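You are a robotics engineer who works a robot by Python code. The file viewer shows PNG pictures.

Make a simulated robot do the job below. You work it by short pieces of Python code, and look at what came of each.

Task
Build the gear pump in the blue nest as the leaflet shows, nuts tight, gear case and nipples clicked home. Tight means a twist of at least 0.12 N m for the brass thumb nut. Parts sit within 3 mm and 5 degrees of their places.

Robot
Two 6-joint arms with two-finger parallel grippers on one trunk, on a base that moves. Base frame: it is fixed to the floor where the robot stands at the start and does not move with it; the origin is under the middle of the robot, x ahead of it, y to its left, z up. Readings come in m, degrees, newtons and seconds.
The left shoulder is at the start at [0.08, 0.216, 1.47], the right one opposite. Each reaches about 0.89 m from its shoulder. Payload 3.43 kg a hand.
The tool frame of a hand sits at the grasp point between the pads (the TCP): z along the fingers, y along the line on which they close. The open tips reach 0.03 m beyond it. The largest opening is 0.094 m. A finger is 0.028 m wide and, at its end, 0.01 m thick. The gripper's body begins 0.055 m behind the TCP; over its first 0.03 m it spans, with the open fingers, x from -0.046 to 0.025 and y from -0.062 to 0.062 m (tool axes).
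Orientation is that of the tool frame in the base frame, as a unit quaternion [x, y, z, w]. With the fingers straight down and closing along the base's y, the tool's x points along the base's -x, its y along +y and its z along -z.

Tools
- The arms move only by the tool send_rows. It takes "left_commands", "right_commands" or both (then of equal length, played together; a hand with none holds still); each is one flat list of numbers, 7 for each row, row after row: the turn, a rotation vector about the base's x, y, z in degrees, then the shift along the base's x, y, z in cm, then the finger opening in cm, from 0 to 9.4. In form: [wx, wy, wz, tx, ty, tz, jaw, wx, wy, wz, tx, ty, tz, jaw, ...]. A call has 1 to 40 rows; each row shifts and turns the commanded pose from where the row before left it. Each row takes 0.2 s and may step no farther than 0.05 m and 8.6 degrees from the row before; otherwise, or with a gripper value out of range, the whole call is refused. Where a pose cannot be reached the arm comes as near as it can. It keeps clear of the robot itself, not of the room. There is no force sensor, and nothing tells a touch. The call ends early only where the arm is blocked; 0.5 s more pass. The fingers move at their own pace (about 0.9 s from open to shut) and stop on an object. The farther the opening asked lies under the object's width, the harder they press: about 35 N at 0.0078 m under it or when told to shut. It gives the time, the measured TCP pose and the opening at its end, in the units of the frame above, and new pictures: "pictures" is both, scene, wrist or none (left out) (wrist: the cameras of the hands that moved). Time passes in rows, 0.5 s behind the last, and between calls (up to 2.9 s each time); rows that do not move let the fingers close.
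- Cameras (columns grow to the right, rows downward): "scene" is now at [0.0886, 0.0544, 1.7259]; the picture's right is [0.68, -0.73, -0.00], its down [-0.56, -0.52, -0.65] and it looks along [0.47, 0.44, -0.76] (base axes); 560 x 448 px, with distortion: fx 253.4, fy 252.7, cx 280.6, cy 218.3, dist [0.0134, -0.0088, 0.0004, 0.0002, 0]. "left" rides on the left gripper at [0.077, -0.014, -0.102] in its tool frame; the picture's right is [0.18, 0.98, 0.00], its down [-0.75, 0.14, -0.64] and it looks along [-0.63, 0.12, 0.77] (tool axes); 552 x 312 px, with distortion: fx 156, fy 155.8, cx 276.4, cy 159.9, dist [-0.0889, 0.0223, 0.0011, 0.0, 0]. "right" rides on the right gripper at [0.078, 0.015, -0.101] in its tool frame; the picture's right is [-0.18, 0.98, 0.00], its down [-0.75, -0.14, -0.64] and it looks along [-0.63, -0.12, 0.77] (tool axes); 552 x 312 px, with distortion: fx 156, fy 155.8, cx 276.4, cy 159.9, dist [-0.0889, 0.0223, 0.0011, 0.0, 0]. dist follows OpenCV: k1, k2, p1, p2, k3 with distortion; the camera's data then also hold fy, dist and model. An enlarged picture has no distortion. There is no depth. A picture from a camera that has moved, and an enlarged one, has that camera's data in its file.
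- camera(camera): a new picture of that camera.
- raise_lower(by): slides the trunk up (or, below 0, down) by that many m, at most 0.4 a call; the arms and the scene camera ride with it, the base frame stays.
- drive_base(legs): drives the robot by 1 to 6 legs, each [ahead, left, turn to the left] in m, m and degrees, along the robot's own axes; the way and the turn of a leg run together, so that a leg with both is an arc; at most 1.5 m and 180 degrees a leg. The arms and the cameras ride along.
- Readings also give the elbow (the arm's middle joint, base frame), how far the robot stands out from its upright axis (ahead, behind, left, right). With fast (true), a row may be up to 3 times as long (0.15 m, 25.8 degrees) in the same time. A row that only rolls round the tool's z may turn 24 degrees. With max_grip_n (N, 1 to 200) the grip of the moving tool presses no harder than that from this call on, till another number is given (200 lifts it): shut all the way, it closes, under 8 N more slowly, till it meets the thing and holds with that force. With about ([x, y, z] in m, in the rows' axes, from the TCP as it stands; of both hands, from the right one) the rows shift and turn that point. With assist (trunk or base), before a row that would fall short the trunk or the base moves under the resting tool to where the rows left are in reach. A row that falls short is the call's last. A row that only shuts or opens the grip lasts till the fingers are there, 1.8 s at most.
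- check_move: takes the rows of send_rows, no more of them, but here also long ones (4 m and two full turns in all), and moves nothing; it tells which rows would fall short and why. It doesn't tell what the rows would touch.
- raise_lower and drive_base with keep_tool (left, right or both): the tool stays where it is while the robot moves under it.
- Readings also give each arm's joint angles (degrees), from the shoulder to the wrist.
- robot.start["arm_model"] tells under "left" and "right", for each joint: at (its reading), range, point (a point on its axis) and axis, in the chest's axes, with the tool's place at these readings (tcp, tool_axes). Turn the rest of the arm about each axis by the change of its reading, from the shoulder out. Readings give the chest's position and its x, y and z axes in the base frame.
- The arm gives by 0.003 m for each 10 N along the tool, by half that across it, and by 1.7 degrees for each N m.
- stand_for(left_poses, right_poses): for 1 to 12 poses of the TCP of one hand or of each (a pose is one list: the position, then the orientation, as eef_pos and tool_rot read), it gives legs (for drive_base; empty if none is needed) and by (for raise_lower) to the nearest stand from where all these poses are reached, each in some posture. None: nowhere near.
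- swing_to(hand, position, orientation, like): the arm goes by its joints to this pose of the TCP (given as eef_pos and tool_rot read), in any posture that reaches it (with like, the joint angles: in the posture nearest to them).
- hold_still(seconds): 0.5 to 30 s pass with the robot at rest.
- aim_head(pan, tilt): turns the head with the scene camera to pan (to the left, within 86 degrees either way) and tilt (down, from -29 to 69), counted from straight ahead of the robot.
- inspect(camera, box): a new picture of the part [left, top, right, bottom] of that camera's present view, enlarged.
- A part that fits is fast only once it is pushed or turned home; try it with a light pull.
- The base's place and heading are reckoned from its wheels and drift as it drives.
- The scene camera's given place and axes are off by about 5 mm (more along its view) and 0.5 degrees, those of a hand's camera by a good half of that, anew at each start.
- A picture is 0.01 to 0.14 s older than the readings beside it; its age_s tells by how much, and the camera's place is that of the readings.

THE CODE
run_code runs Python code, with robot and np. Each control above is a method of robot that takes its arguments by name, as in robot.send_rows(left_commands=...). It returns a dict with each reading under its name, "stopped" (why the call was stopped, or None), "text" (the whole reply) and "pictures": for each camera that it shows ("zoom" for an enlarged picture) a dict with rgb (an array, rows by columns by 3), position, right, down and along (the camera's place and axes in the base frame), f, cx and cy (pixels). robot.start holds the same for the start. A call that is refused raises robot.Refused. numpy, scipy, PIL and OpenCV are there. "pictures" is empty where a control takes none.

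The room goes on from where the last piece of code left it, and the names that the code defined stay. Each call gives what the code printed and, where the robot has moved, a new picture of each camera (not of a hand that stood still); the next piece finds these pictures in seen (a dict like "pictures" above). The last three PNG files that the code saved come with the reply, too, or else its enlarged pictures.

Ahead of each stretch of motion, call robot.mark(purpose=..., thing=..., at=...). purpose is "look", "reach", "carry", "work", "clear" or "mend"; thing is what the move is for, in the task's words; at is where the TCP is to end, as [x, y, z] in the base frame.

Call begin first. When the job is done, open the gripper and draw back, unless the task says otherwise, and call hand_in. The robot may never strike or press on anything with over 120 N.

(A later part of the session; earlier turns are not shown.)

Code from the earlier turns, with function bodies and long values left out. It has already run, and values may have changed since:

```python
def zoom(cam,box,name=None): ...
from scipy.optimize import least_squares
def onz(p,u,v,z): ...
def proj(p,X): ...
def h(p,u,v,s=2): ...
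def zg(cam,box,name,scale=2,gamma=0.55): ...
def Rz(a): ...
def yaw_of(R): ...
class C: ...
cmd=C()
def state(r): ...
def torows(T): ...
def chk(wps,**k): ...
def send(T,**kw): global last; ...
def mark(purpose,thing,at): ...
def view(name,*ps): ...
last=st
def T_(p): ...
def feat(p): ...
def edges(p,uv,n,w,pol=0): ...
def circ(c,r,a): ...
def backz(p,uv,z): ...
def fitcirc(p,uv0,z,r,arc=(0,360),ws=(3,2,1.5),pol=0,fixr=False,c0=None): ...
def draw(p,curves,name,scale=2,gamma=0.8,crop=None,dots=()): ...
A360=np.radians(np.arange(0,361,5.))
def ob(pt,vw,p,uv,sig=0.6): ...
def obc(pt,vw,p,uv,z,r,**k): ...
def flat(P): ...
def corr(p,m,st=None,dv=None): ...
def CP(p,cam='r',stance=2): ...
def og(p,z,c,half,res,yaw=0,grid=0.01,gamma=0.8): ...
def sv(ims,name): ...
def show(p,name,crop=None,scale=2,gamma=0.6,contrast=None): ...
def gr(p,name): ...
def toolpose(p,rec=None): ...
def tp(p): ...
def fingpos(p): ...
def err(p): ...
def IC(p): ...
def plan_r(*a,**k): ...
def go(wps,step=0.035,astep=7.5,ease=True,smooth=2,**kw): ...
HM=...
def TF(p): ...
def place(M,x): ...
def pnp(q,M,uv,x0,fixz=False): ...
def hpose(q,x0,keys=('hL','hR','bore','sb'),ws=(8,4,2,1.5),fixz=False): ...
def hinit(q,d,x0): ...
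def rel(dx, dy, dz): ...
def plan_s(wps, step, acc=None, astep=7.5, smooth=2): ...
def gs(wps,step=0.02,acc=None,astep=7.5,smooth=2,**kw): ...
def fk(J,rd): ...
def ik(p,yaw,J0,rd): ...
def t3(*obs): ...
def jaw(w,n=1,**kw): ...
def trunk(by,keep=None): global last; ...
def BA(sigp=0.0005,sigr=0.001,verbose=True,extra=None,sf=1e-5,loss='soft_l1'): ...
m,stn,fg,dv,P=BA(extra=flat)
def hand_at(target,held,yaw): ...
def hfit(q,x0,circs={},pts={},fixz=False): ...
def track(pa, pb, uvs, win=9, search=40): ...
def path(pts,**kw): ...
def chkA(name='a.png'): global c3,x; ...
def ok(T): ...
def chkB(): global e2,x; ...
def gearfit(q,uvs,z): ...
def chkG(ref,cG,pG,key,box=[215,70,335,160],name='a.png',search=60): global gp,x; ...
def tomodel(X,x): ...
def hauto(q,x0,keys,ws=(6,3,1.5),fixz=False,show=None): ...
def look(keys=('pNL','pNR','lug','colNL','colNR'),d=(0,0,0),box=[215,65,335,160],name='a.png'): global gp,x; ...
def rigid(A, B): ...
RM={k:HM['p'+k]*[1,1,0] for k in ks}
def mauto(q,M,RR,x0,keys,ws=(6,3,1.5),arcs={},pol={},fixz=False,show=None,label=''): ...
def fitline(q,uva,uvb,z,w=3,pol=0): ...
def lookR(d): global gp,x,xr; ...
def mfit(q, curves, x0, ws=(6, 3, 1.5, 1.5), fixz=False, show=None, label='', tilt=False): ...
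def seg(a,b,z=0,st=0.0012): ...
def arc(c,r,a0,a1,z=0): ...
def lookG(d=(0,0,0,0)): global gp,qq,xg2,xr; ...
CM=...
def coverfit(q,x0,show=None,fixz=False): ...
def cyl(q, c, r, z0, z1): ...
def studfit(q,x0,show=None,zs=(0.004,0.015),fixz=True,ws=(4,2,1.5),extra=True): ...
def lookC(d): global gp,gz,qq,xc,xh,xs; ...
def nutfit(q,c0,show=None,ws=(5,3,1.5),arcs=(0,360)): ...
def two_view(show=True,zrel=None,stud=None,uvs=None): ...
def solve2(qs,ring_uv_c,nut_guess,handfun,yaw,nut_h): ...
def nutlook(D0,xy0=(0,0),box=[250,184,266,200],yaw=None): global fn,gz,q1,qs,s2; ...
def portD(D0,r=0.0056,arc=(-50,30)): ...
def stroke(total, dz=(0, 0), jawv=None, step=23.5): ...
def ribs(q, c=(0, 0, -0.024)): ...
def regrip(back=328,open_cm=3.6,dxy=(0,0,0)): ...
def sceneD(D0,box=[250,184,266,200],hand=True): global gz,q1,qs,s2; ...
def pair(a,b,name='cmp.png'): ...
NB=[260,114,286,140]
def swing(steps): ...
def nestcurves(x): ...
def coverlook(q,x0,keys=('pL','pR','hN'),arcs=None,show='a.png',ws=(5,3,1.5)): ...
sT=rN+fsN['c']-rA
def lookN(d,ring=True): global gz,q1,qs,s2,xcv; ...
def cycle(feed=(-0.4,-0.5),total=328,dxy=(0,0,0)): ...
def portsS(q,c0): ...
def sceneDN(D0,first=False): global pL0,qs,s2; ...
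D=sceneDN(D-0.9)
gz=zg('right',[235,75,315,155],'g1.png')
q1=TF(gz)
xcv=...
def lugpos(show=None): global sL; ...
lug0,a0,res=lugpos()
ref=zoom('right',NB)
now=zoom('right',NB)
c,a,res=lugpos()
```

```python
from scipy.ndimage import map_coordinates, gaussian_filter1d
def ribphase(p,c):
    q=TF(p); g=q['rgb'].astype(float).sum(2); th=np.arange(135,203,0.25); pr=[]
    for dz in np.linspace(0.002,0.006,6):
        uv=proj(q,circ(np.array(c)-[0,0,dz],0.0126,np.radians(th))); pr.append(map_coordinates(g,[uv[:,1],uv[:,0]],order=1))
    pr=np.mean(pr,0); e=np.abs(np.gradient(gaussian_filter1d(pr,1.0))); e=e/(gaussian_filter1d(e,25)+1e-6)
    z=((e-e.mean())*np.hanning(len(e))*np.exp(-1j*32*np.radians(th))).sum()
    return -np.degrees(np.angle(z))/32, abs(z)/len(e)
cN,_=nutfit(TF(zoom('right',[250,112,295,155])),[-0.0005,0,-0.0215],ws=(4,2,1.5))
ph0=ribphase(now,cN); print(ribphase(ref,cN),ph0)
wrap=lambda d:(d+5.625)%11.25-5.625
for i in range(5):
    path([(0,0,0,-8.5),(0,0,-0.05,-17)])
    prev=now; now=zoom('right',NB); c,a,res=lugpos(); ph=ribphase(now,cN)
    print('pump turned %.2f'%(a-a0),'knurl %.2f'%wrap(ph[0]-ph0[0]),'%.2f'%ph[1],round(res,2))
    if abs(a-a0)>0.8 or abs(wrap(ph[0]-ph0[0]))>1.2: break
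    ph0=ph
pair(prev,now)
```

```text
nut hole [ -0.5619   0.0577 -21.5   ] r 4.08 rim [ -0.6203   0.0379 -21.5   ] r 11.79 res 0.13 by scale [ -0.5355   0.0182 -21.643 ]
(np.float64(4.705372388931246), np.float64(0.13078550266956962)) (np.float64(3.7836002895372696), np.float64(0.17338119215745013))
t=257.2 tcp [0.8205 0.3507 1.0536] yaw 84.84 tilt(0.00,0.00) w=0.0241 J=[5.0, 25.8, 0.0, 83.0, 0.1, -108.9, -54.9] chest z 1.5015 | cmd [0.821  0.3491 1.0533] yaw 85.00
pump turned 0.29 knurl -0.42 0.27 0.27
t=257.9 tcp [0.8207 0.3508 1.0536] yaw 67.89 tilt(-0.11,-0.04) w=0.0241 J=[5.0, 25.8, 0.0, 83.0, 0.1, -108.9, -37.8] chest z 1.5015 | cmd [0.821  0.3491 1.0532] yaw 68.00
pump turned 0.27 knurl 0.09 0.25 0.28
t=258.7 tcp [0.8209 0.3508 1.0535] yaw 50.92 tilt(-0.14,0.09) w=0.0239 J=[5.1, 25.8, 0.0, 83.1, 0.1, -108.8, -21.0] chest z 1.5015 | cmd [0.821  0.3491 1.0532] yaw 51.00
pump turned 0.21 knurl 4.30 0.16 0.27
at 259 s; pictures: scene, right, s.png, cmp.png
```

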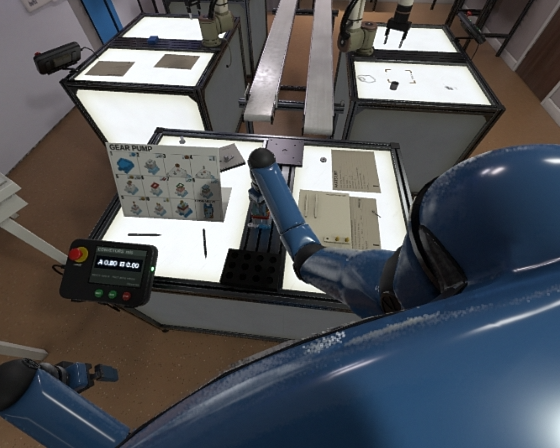

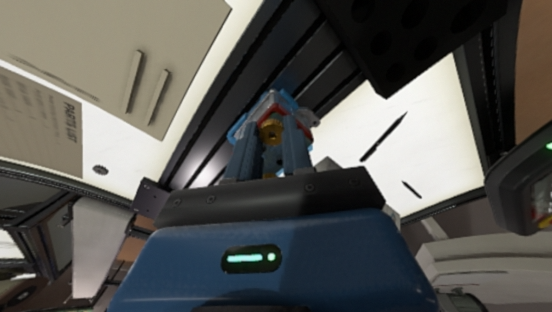

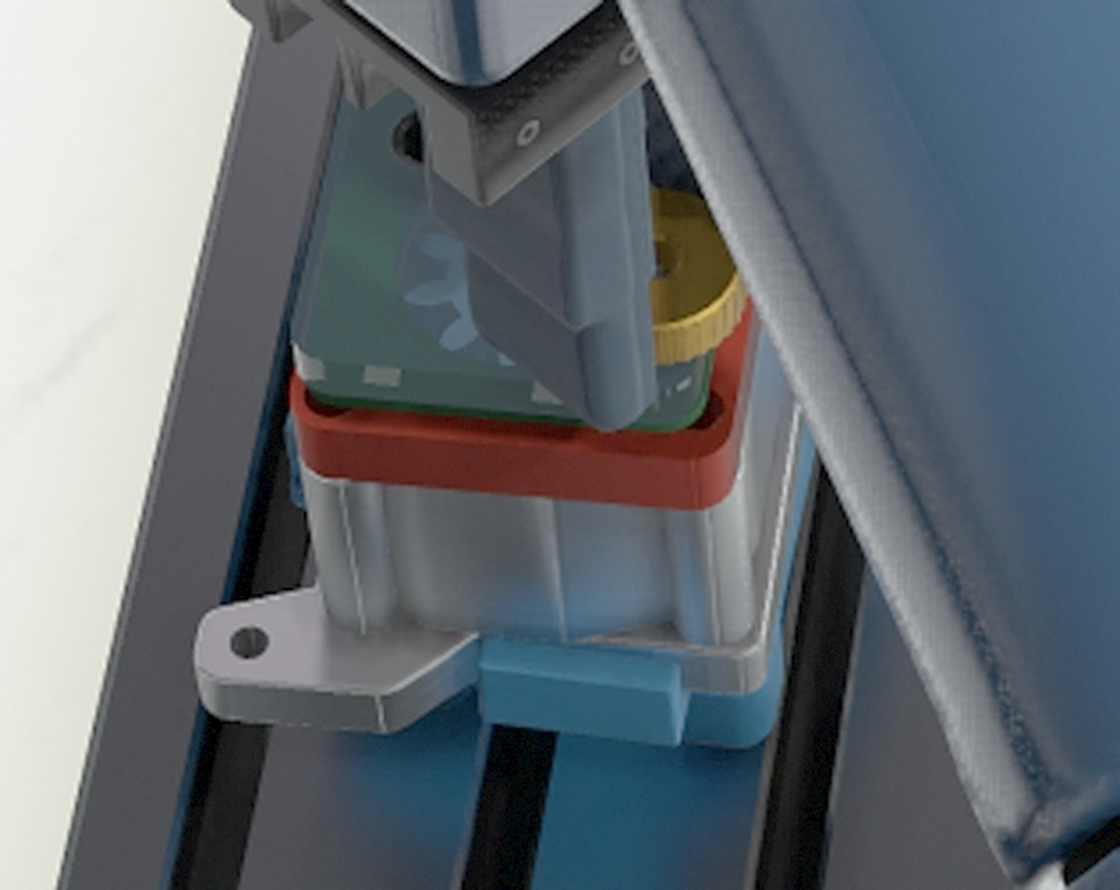

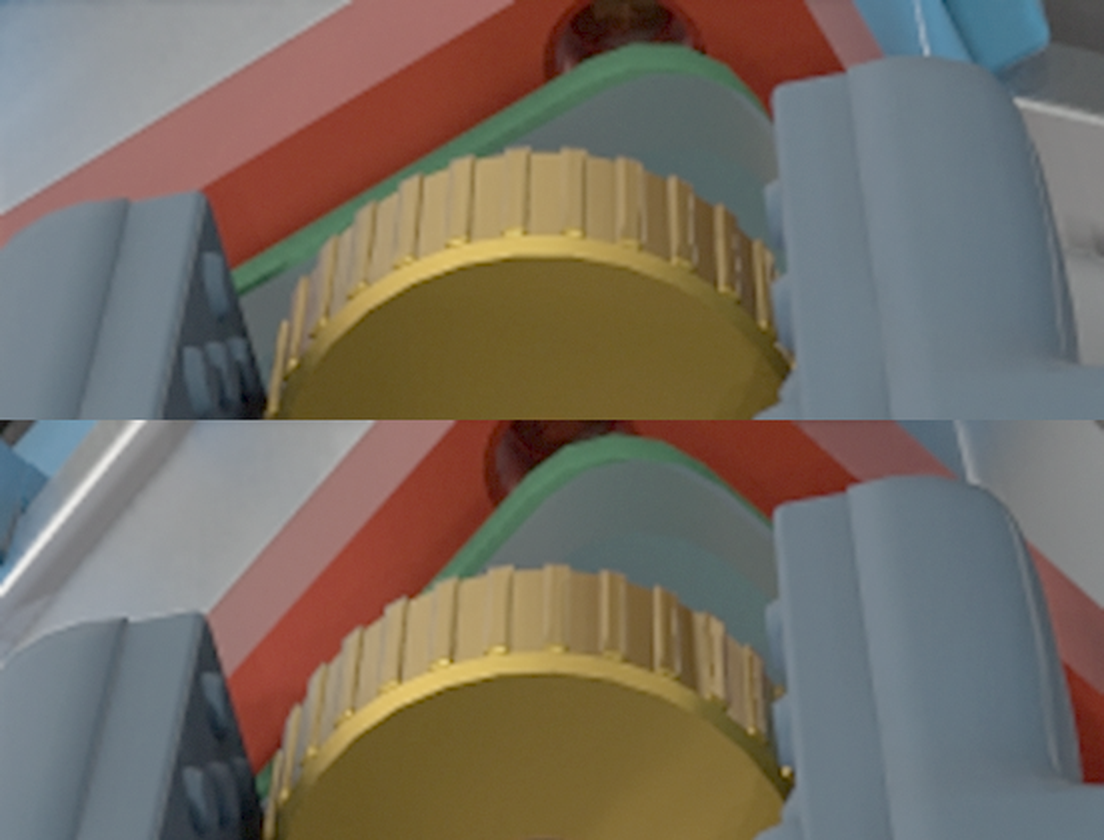

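```python
jaw(0,max_grip_n=28)
now=zoom('right',NB); ph0=ribphase(now,cN)
for i in range(3):
    path([(0,0,0,-5)])
    prev=now; now=zoom('right',NB); c,a,res=lugpos(); ph=ribphase(now,cN)
    print('pump turned %.2f'%(a-a0),'knurl %.2f'%wrap(ph[0]-ph0[0]),'%.2f'%ph[1],round(res,2),'yaw lag %.2f'%(float(state(last).split('yaw ')[1].split()[0])-cmd.yaw))
    if abs(a-a0)>1.0 or abs(wrap(ph[0]-ph0[0]))>3: break
    ph0=ph
pair(prev,now)
```

```text
t=259.3 tcp [0.8209 0.3508 1.0535] yaw 50.92 tilt(-0.14,0.09) w=0.0237 J=[5.0, 25.8, 0.0, 83.0, 0.1, -108.8, -21.0] chest z 1.5015 | cmd [0.821  0.3491 1.0532] yaw 51.00
t=259.9 tcp [0.8206 0.3508 1.0535] yaw 46.02 tilt(-0.02,0.11) w=0.0237 J=[5.0, 25.7, 0.0, 83.2, 0.1, -108.8, -16.0] chest z 1.5015 | cmd [0.821  0.3491 1.0532] yaw 46.00
pump turned 0.12 knurl -0.15 0.18 0.26 yaw lag 0.02
t=260.4 tcp [0.8206 0.3508 1.0535] yaw 41.22 tilt(-0.03,0.23) w=0.0237 J=[5.0, 25.7, 0.0, 83.1, 0.1, -108.8, -11.3] chest z 1.5015 | cmd [0.821  0.3491 1.0532] yaw 41.00
pump turned 0.09 knurl 1.34 0.12 0.23 yaw lag 0.22
t=261.0 tcp [0.8204 0.3507 1.0535] yaw 36.23 tilt(0.10,0.13) w=0.0237 J=[5.1, 25.7, 0.0, 83.2, 0.1, -108.8, -6.3] chest z 1.5015 | cmd [0.821  0.3491 1.0532] yaw 36.00
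pump turned -0.07 knurl 0.83 0.12 0.25 yaw lag 0.23
at 261 s; pictures: scene, right, s.png, cmp.png
```

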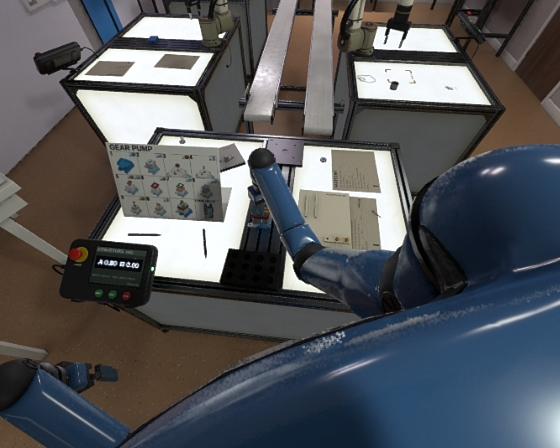

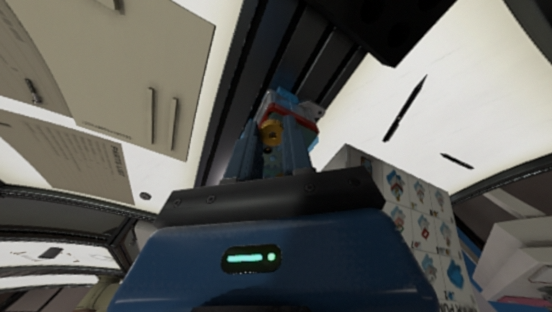

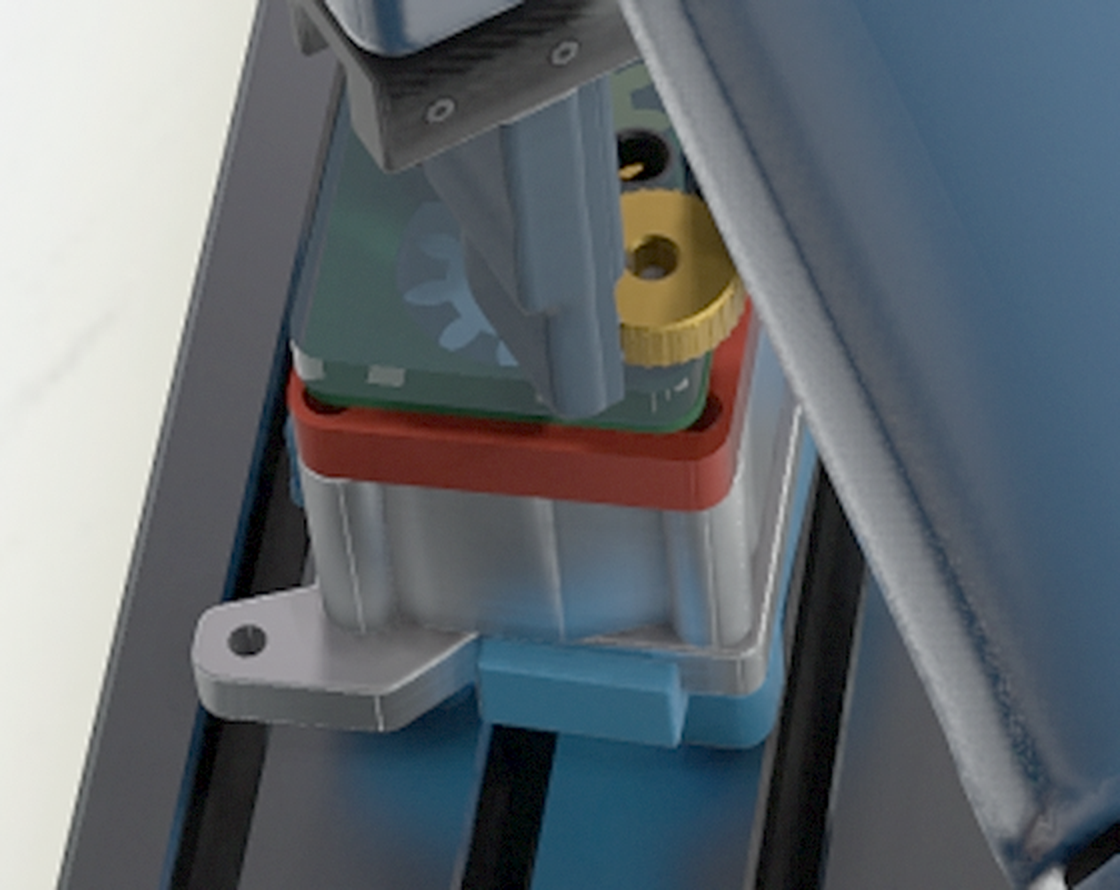

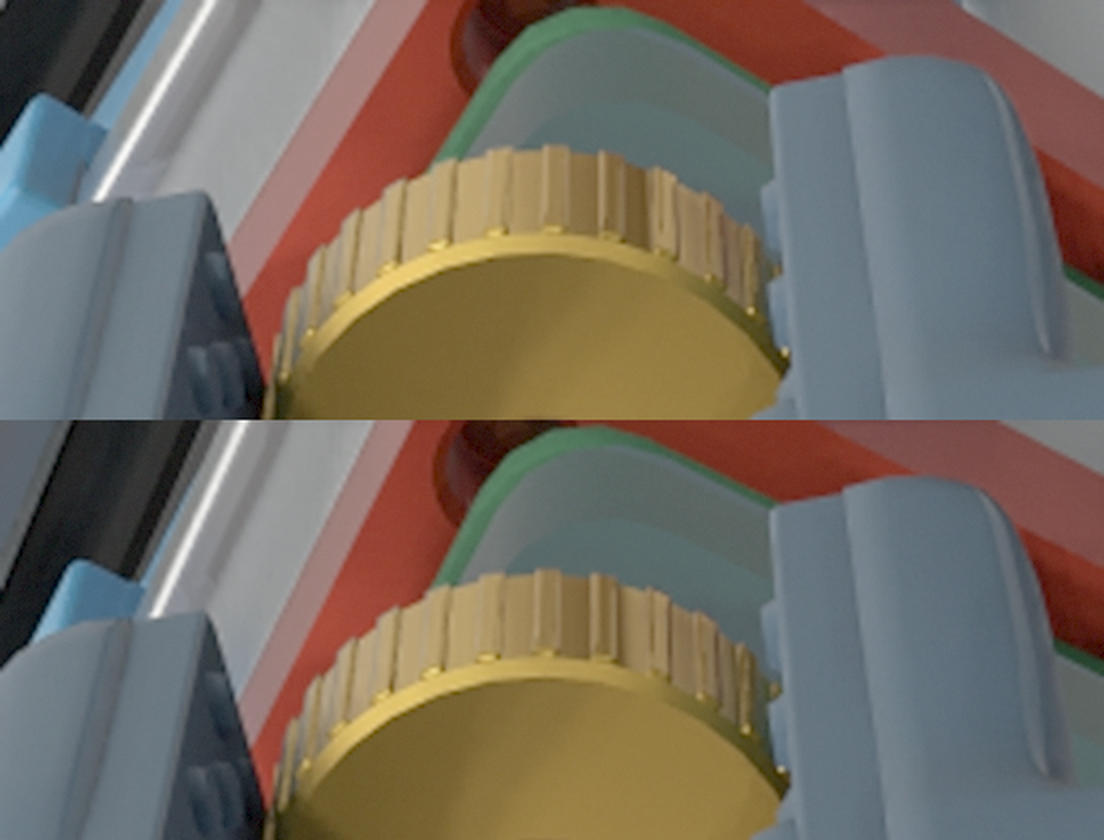

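```python
ph0=ph
for i in range(3):
    path([(0,0,0,-4)])
    prev=now; now=zoom('right',NB); c,a,res=lugpos(); ph=ribphase(now,cN)
    print('pump turned %.2f'%(a-a0),'knurl %.2f'%wrap(ph[0]-ph0[0]),'%.2f'%ph[1],round(res,2),'yaw lag %.2f'%(float(state(last).split('yaw ')[1].split()[0])-cmd.yaw))
    if abs(a-a0)>0.9 or abs(wrap(ph[0]-ph0[0]))>3: break
    ph0=ph
pair(prev,now)
```

```text
t=261.5 tcp [0.8203 0.3509 1.0534] yaw 32.27 tilt(-0.02,0.23) w=0.0237 J=[5.0, 25.7, 0.0, 83.2, 0.2, -108.8, -2.4] chest z 1.5015 | cmd [0.821  0.3491 1.0532] yaw 32.00
pump turned -1.17 knurl 1.42 0.15 0.25 yaw lag 0.27
at 262 s; pictures: scene, right, s.png, cmp.png
```

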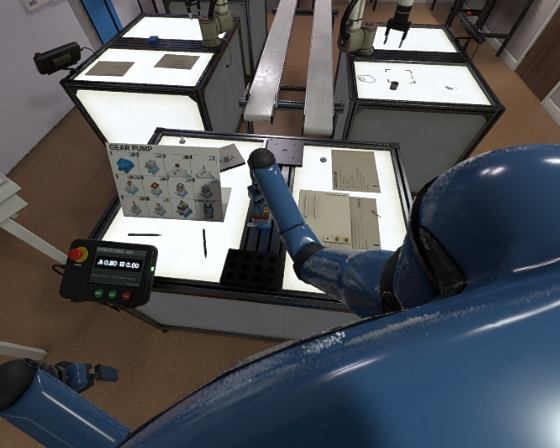

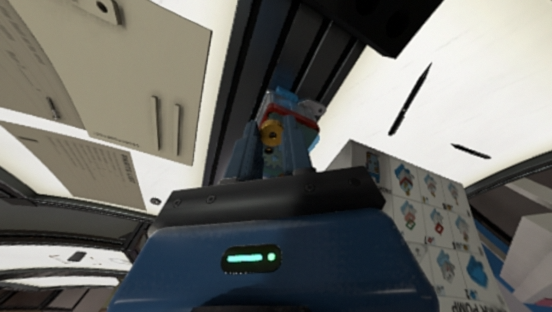

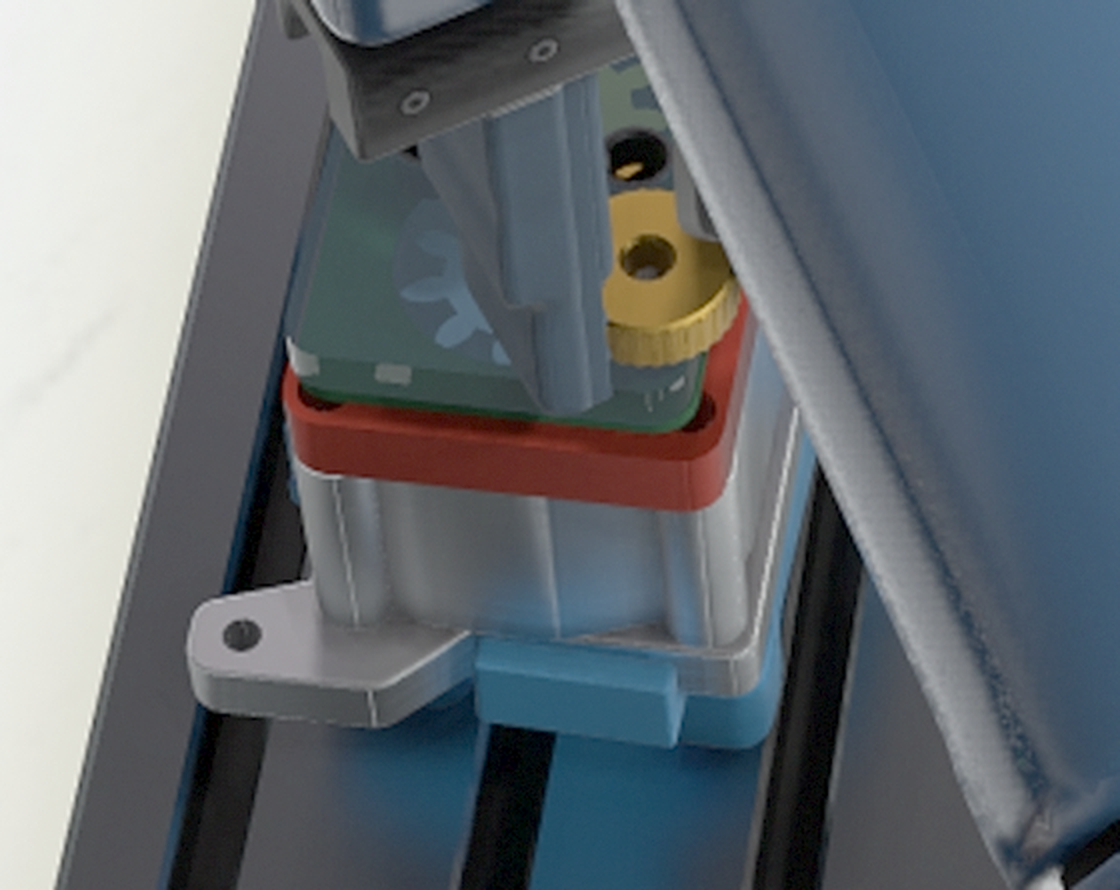

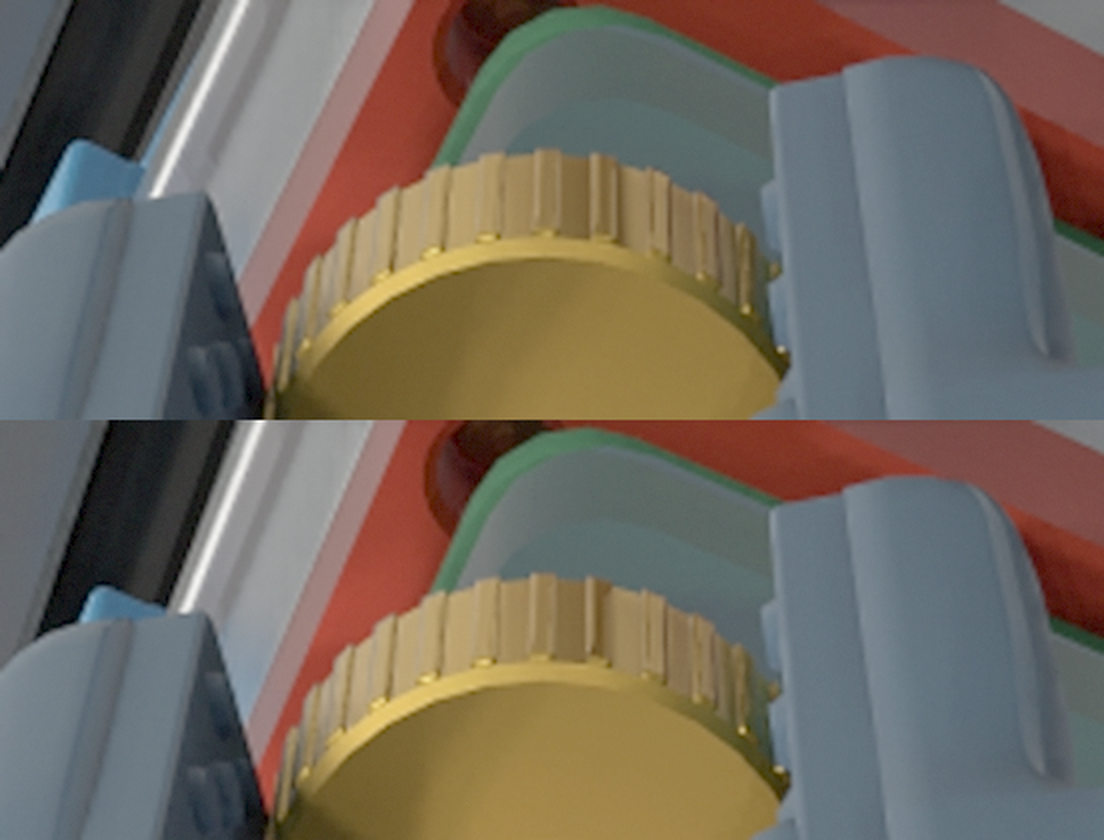

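```python
b4=zoom('right',[100,0,460,110]); tp_b=tp(b4); print(tp_b)
mark('clear','second brass thumb nut',[cmd.p[0],cmd.p[1],1.068])
jaw(3.8)
af=zoom('right',[100,0,460,110]); print(tp(af))
c,a,res=lugpos(); print('pump turned %.2f'%(a-a0))
# the hand's turn, from far features of the room in the two pictures
import cv2
g0=cv2.cvtColor(b4['rgb'],cv2.COLOR_RGB2GRAY); g1=cv2.cvtColor(af['rgb'],cv2.COLOR_RGB2GRAY)
p0=cv2.goodFeaturesToTrack(g0,150,0.02,6); p1,st_,er=cv2.calcOpticalFlowPyrLK(g0,g1,p0,None,winSize=(15,15))
qa=TF(b4); A=backz(qa,p0[:,0],-0.16); B=backz(qa,p1[:,0],-0.16); m_=(st_[:,0]==1)&(np.hypot(A[:,0],A[:,1])>0.11)&(np.hypot(A[:,0],A[:,1])<0.45)
A,B=A[m_,:2],B[m_,:2]
so=least_squares(lambda y:((A@Rz(y[2])[:2,:2].T+y[:2])-B).ravel(),[0,0,0],loss='cauchy',f_scale=0.0003); print(m_.sum(),'room turned in the hand by',so.x)
```

```text
tool(cam) [0.8206 0.3509 1.0535] yaw 32.39 tilt (0.04,0.22)
t=262.3 tcp [0.8215 0.3485 1.0537] yaw 31.66 tilt(0.11,0.12) w=0.0376 J=[5.1, 25.6, 0.0, 83.2, 0.1, -108.8, -1.9] chest z 1.5015 | cmd [0.821  0.3491 1.0532] yaw 32.00
tool(cam) [0.82   0.3482 1.0537] yaw 31.71 tilt (-0.01,0.17)
pump turned -1.28
50 room turned in the hand by [0.0007 0.0018 0.6326]
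at 262 s; pictures: scene, right, s.png
```

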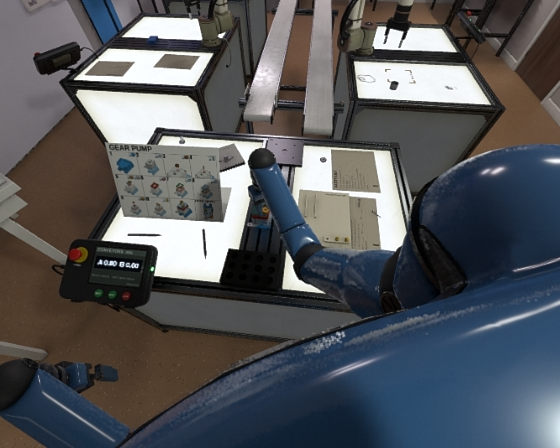

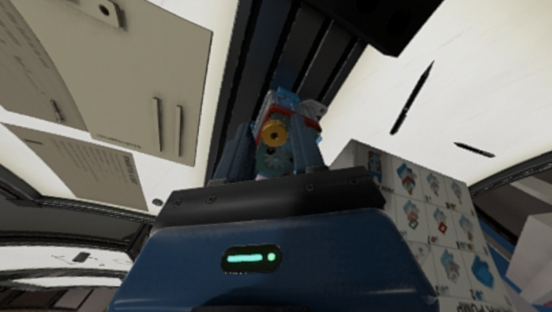

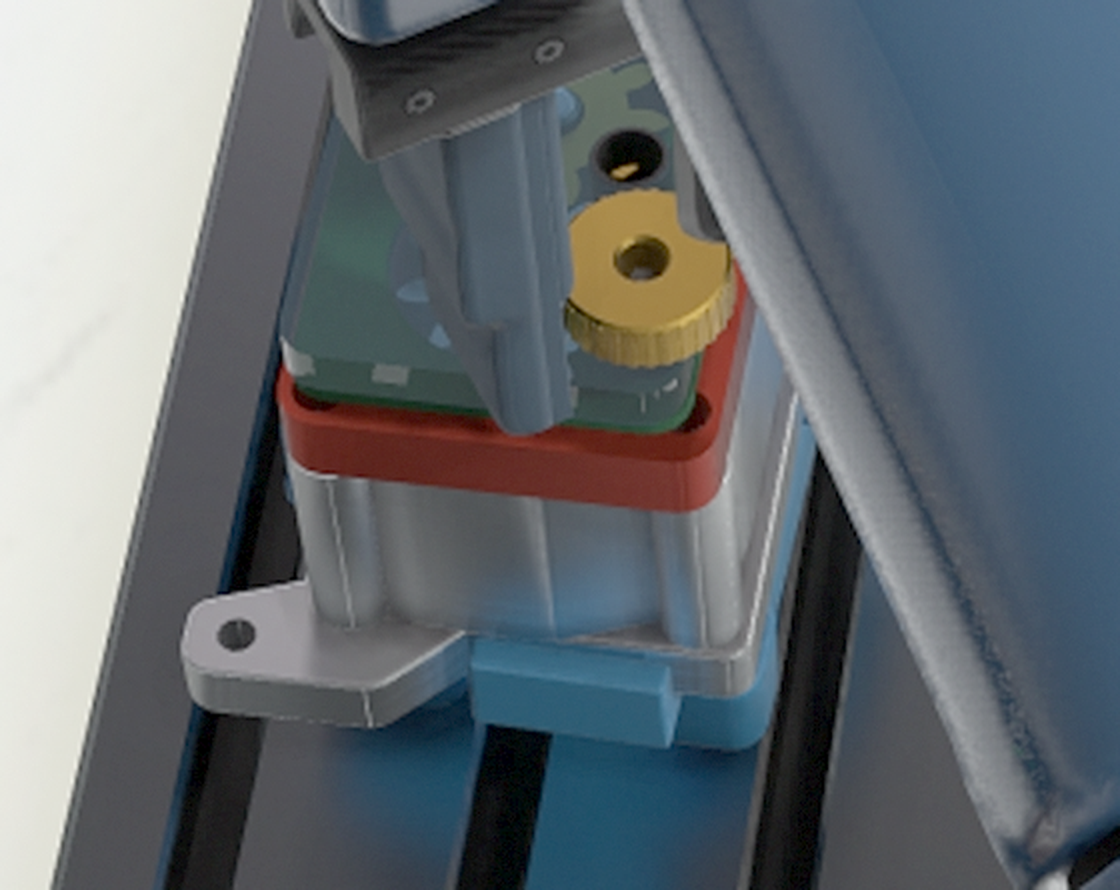

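```python
r=robot.camera(camera='right'); pr=r['pictures']['right']
print(proj(CP(pr,'r'),np.array([P['nip1'],P['nip2']])))
r=robot.camera(camera='scene'); ps=r['pictures']['scene']; uv=proj(CP(ps,'s'),np.array([P['nip1'],P['nip2']])); print(uv)
c=uv.mean(0).astype(int); sn=zg('scene',[int(c[0])-16,int(c[1])-10,int(c[0])+12,int(c[1])+12],'s.png',gamma=0.7)
hn=zg('right',[0,50,70,120],'g1.png',gamma=0.6)
lf=zg('scene',[160,196,178,210],'lf.png',gamma=0.6)
```

```text
[[  11.8326  -37.943 ]
 [-117.6885 -113.7142]]
[[338.4904 237.6832]
 [348.3948 238.5204]]
at 262 s; pictures: s.png, g1.png, lf.png
```

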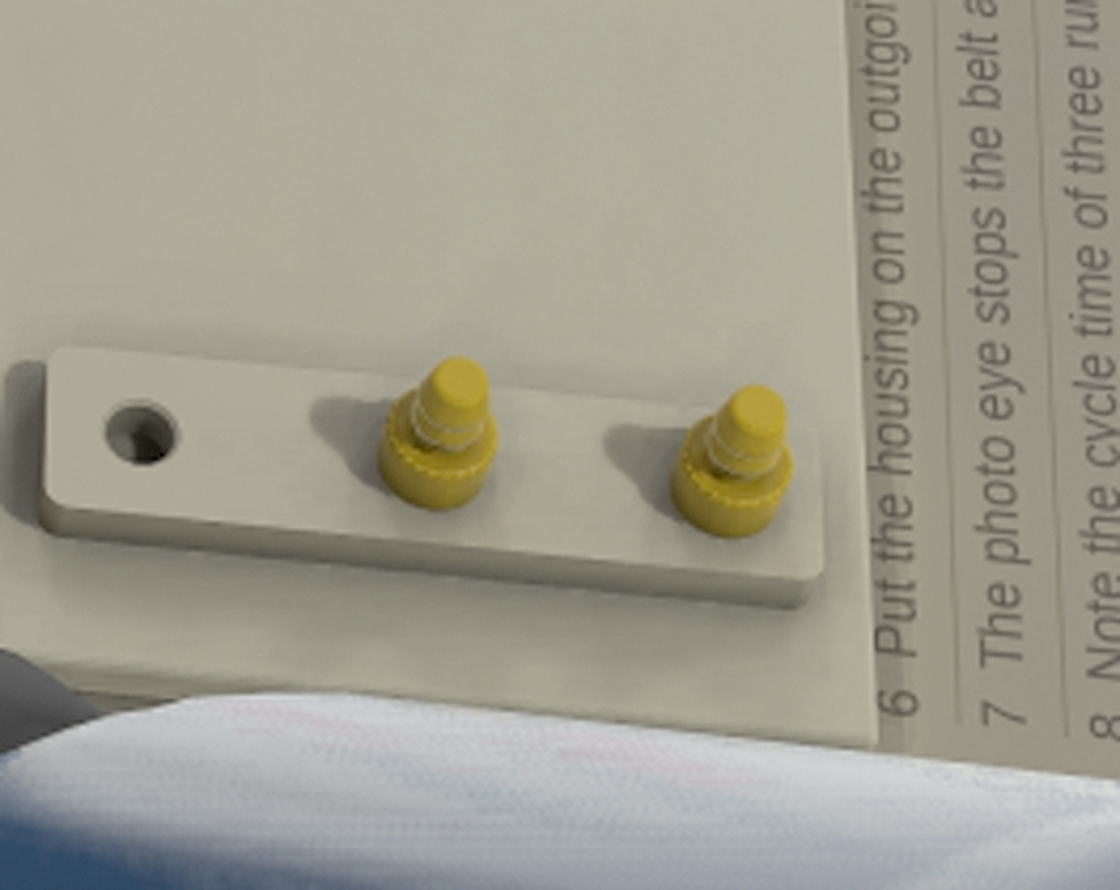

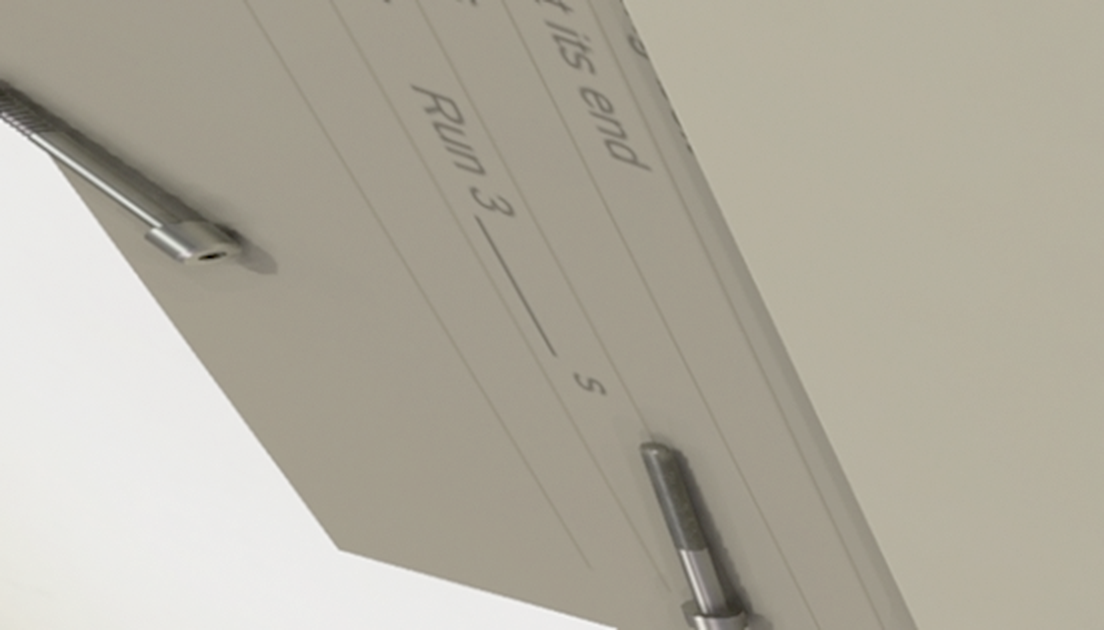

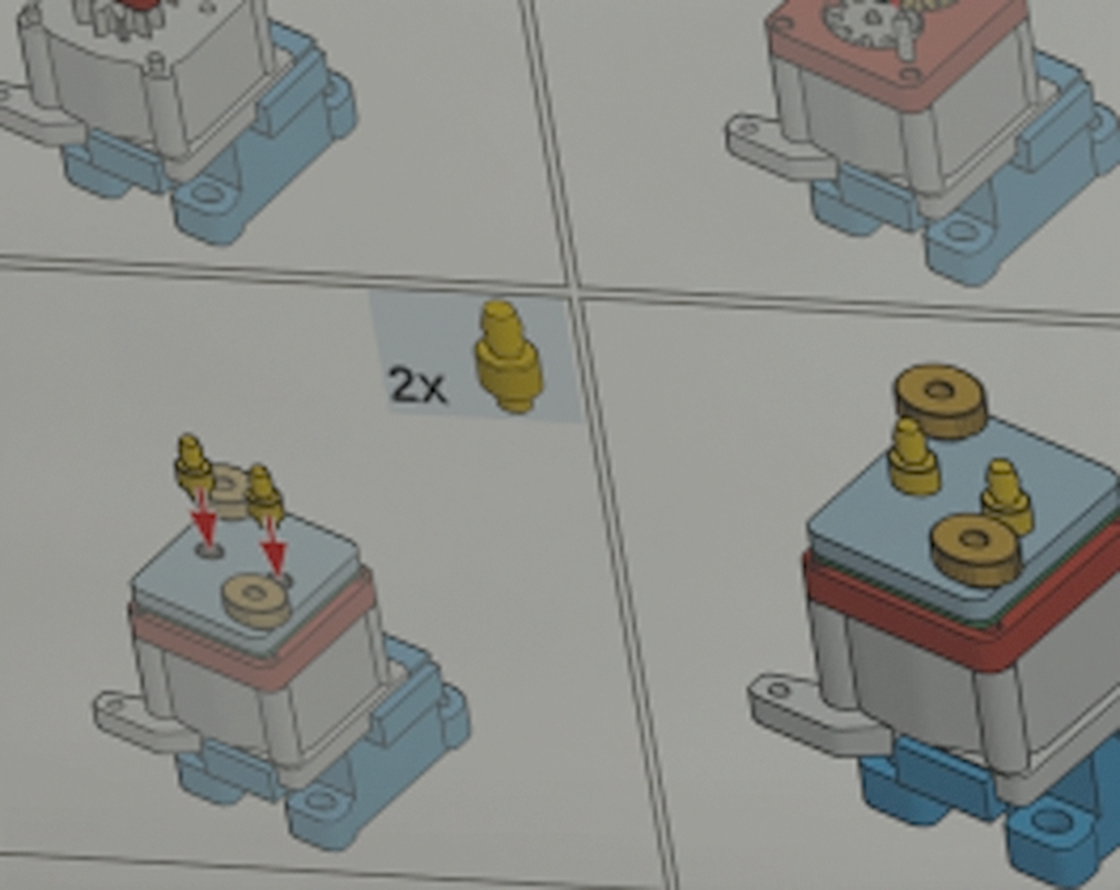

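```python
np1=np.array(P['nip1']); np2=np.array(P['nip2'])
T=plan_s([(cmd.p[0],cmd.p[1],1.071,None,3.8),(0.82,0.29,1.064,27,3.4),(0.80,0.15,1.0,15,2.6),(np1[0]-0.0005,np1[1]-0.001,0.972,10,2.6),(np1[0]-0.0005,np1[1]-0.001,0.957,10,2.6)],0.028,0.3,smooth=1)
print(len(T),ok(T)); print(np.round(T,4))
if ok(T):
    mark('reach','yellow nipple',[np1[0],np1[1],0.9295])
    send(T,max_grip_n=200)
    gz=zg('right',[240,95,310,150],'g1.png'); q1=TF(gz); print(tp(gz))
    sA=zg('scene',[248,194,278,222],'s.png',gamma=0.6); qA=CP(sA,'s')
```

```text
15 True
[[ 0.821   0.3491  1.0532 32.      3.8   ]
 [ 0.821   0.3491  1.0615 32.      3.8   ]
 [ 0.8208  0.3383  1.0697 31.0915  3.73  ]
 [ 0.8204  0.3133  1.0668 28.9746  3.56  ]
 [ 0.8192  0.2859  1.0615 26.6496  3.38  ]
 [ 0.8158  0.2605  1.0505 24.4678  3.23  ]
 [ 0.8122  0.2352  1.039  22.304   3.09  ]
 [ 0.8086  0.21    1.0274 20.1402  2.94  ]
 [ 0.805   0.1847  1.0159 17.9763  2.8   ]
 [ 0.8014  0.1595  1.0044 15.8186  2.66  ]
 [ 0.7985  0.1336  0.9941 13.9392  2.6   ]
 [ 0.7961  0.1074  0.9846 12.2425  2.6   ]
 [ 0.7939  0.0838  0.976  10.7155  2.6   ]
 [ 0.7928  0.0727  0.9654 10.0006  2.6   ]
 [ 0.7928  0.0727  0.957  10.      2.6   ]]
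t=265.7 tcp [0.7929 0.0738 0.958 ] yaw 9.74 tilt(-0.03,-0.23) w=0.0253 J=[38.4, 8.4, 0.0, 90.8, -0.2, -99.2, -13.3] chest z 1.5015 | cmd [0.7928 0.0727 0.957 ] yaw 10.00
tool(cam) [0.7911 0.072  0.9566] yaw 9.78 tilt (-0.01,-0.21)
at 266 s; pictures: scene, right, g1.png, s.png
```

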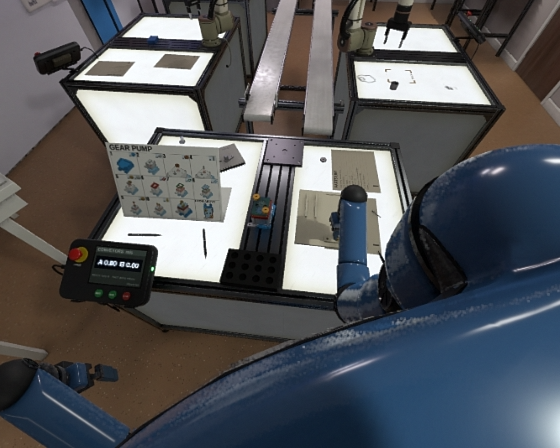

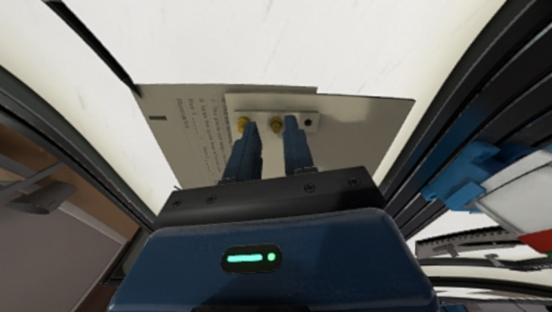

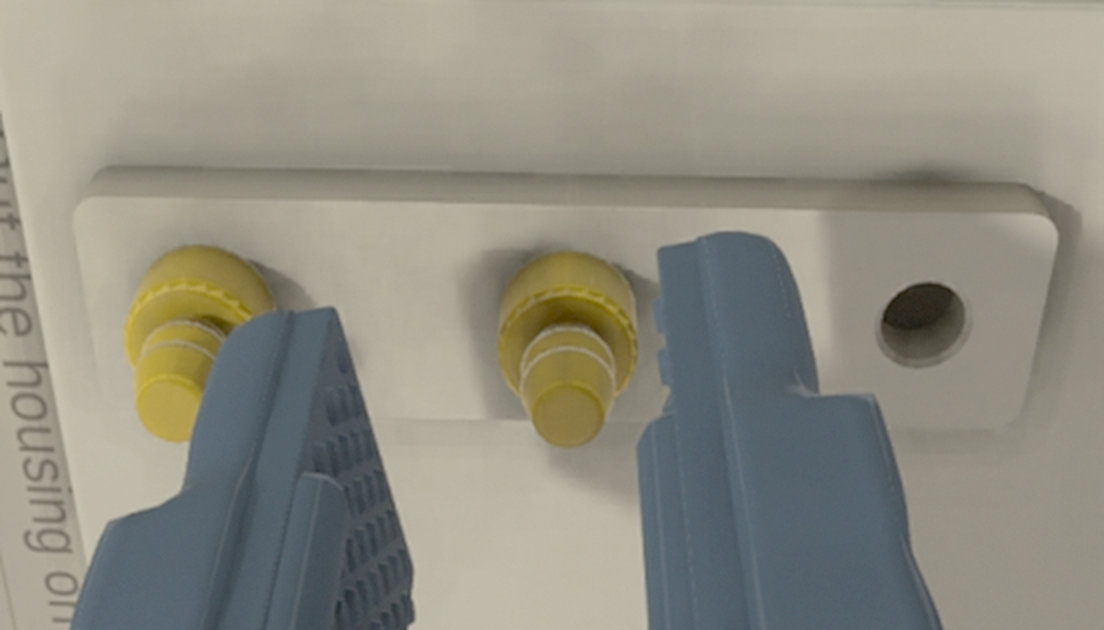

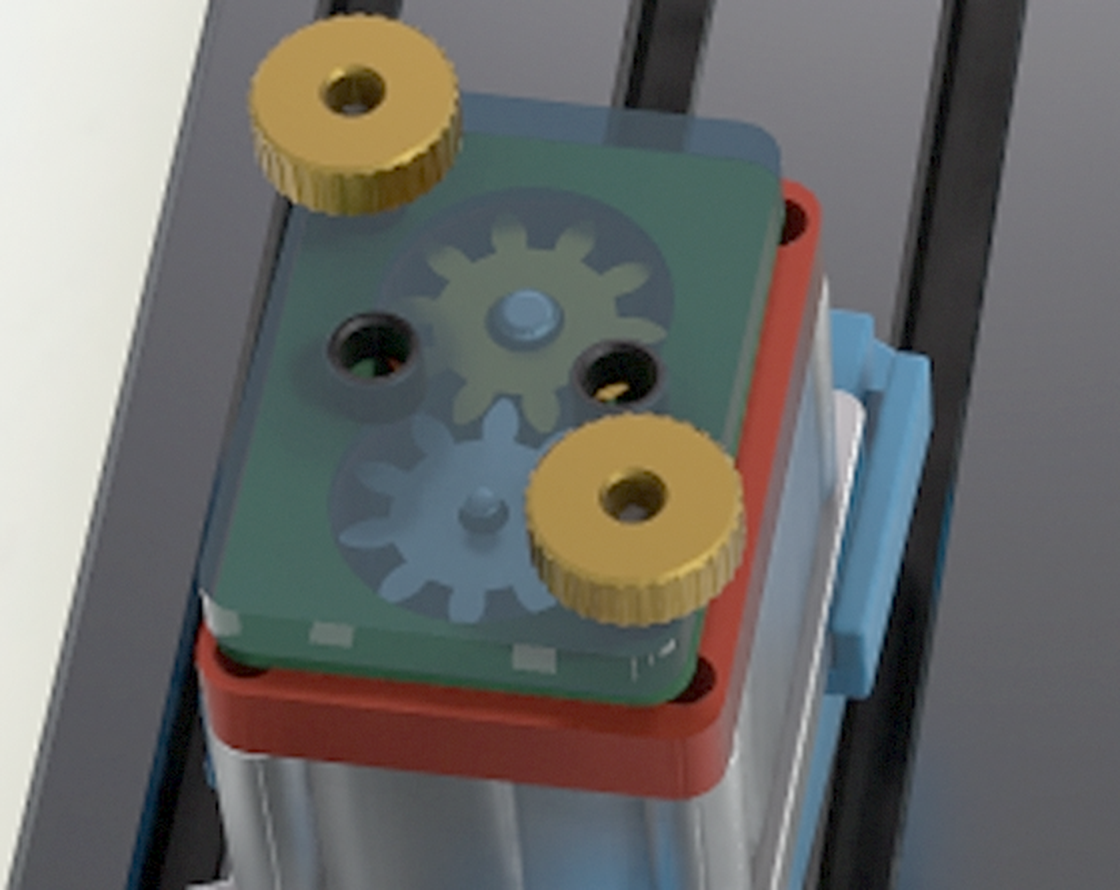

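```python
pLT=fitcirc(qA,(373,346),1.018,0.0054,ws=(2,1.5),pol=1); pRT=fitcirc(qA,(617,375),1.018,0.0054,ws=(2,1.5),pol=1,arc=(-130,130))
print(pLT['c'],pRT['c'],np.degrees(np.arctan2(*(pLT['c']-pRT['c'])[[1,0]]))-90)
nFT=fitcirc(qA,(353,89),1.0324,0.004,ws=(2,1.5))['c']; nNT=fitcirc(qA,(632,493),1.0324,0.004,ws=(2,1.5))['c']; print(nFT,nNT,np.degrees(np.arctan2(*(nFT-nNT)[[1,0]]))-38.03,(nFT+nNT)/2,(pLT['c']+pRT['c'])/2)
g3=zg('right',[264,110,288,138],'g2.png'); q3=TF(g3)
zb=0.8975-0.9573; zt=0.9188-0.9573
c0=onz(*h(q1,568,415),zt); ft=fitcirc(q3,None,zt,0.0031,c0=c0,ws=(3,2,1.5),arc=(-100,80)); print('top',ft['c']*1000,ft['r']*1000)
fb=fitcirc(q3,None,zb,0.007,c0=c0,ws=(4,2,1.5),arc=(95,245),pol=1); print('collar foot',fb['c']*1000,fb['r']*1000)
cv=[circ(np.r_[fb['c'][:2],zb+dz],fb['r'],A360) for dz in(0,0.008,0.010)]+[circ(ft['c'],ft['r'],A360)]
draw(q3,cv,'a.png',gamma=.55)
```

```text
[0.8515 0.3872 1.018 ] [0.849  0.3575 1.018 ] -4.782185469488184
[0.879  0.392  1.0324] [0.8207 0.351  1.0324] -2.940037820903754 [0.8498 0.3715 1.0324] [0.8502 0.3723 1.018 ]
top [  4.9457   2.7734 -38.5   ] 3.36158432294188
collar foot [  6.3989   2.4577 -59.8   ] 8.176929046454067
at 266 s; pictures: g2.png, a.png
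```

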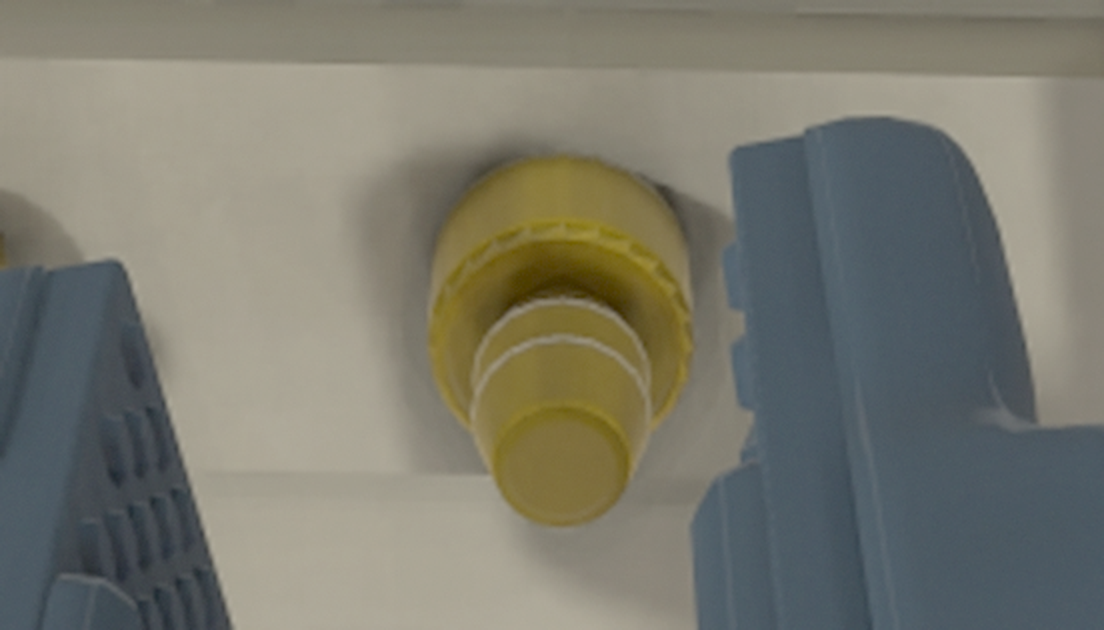

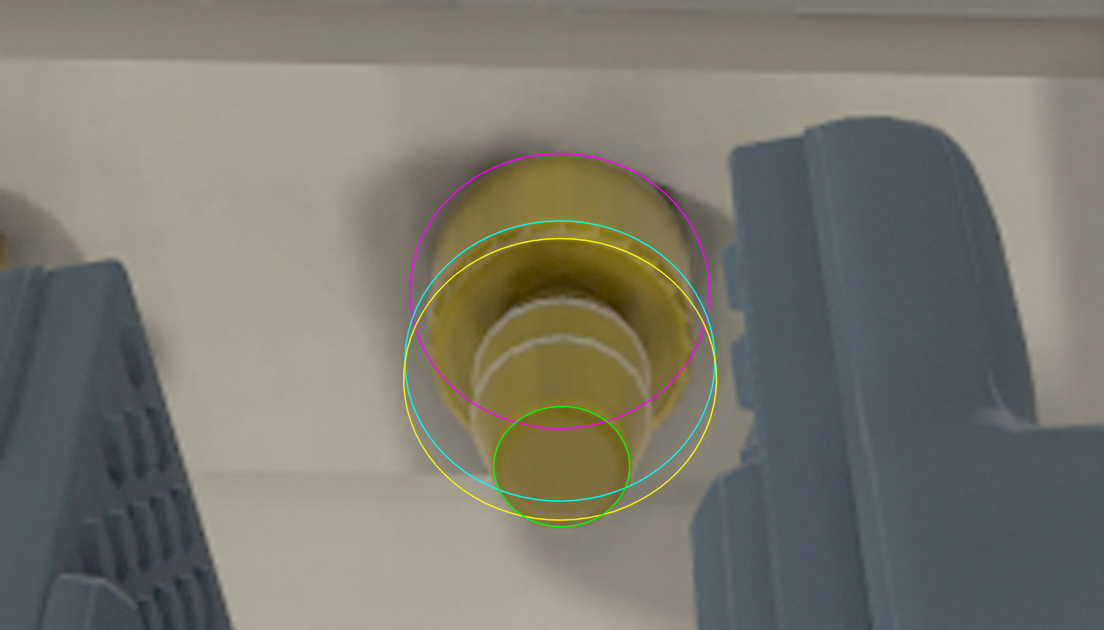

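```python
def nipfit(c0,zb,show='a.png',box=[260,110,286,146]):
    global g3,q3
    g3=zg('right',box,'g2.png'); q3=TF(g3); zt=zb+0.0213
    ft=fitcirc(q3,None,zt,0.00336,c0=c0,ws=(12,6,3,1.5),arc=(-100,80),fixr=True)
    ft2=fitcirc(q3,None,zt,0.00336,c0=ft['c'],ws=(2,1.5),arc=(-100,80))
    fb=fitcirc(q3,None,zb,0.007,c0=ft['c'],ws=(6,3,1.5),arc=(115,225),fixr=True)
    print('top',ft['c']*1000,'r %.2f'%(ft2['r']*1000),'foot',fb['c']*1000,'res %.2f %.2f'%(ft['res'],fb['res']))
    draw(q3,[circ(fb['c'],0.007,A360),circ(ft['c'],0.00336,A360)],show,gamma=.55); return ft['c'],fb['c']
path([(2.5,1.4,-5),(4.8,2.6,-13),(4.8,2.6,-21),(4.8,2.6,-26),(4.8,2.6,-27.5)])
print(tp(zoom('right',NB)))
t_,b_=nipfit([0,0],-0.0322)
```

```text
t=267.0 tcp [0.7976 0.0781 0.9304] yaw 9.74 tilt(-0.03,-0.23) w=0.0253 J=[37.8, 9.0, 0.0, 84.9, -0.2, -94.0, -12.7] chest z 1.5015 | cmd [0.7971 0.0761 0.9295] yaw 10.00
tool(cam) [0.7972 0.0774 0.9292] yaw 9.89 tilt (-0.01,-0.13)
top [  0.4511  -0.431  -10.9   ] r 3.36 foot [  0.8754  -0.477  -32.2   ] res 0.03 0.25
at 267 s; pictures: scene, right, g2.png, a.png
```

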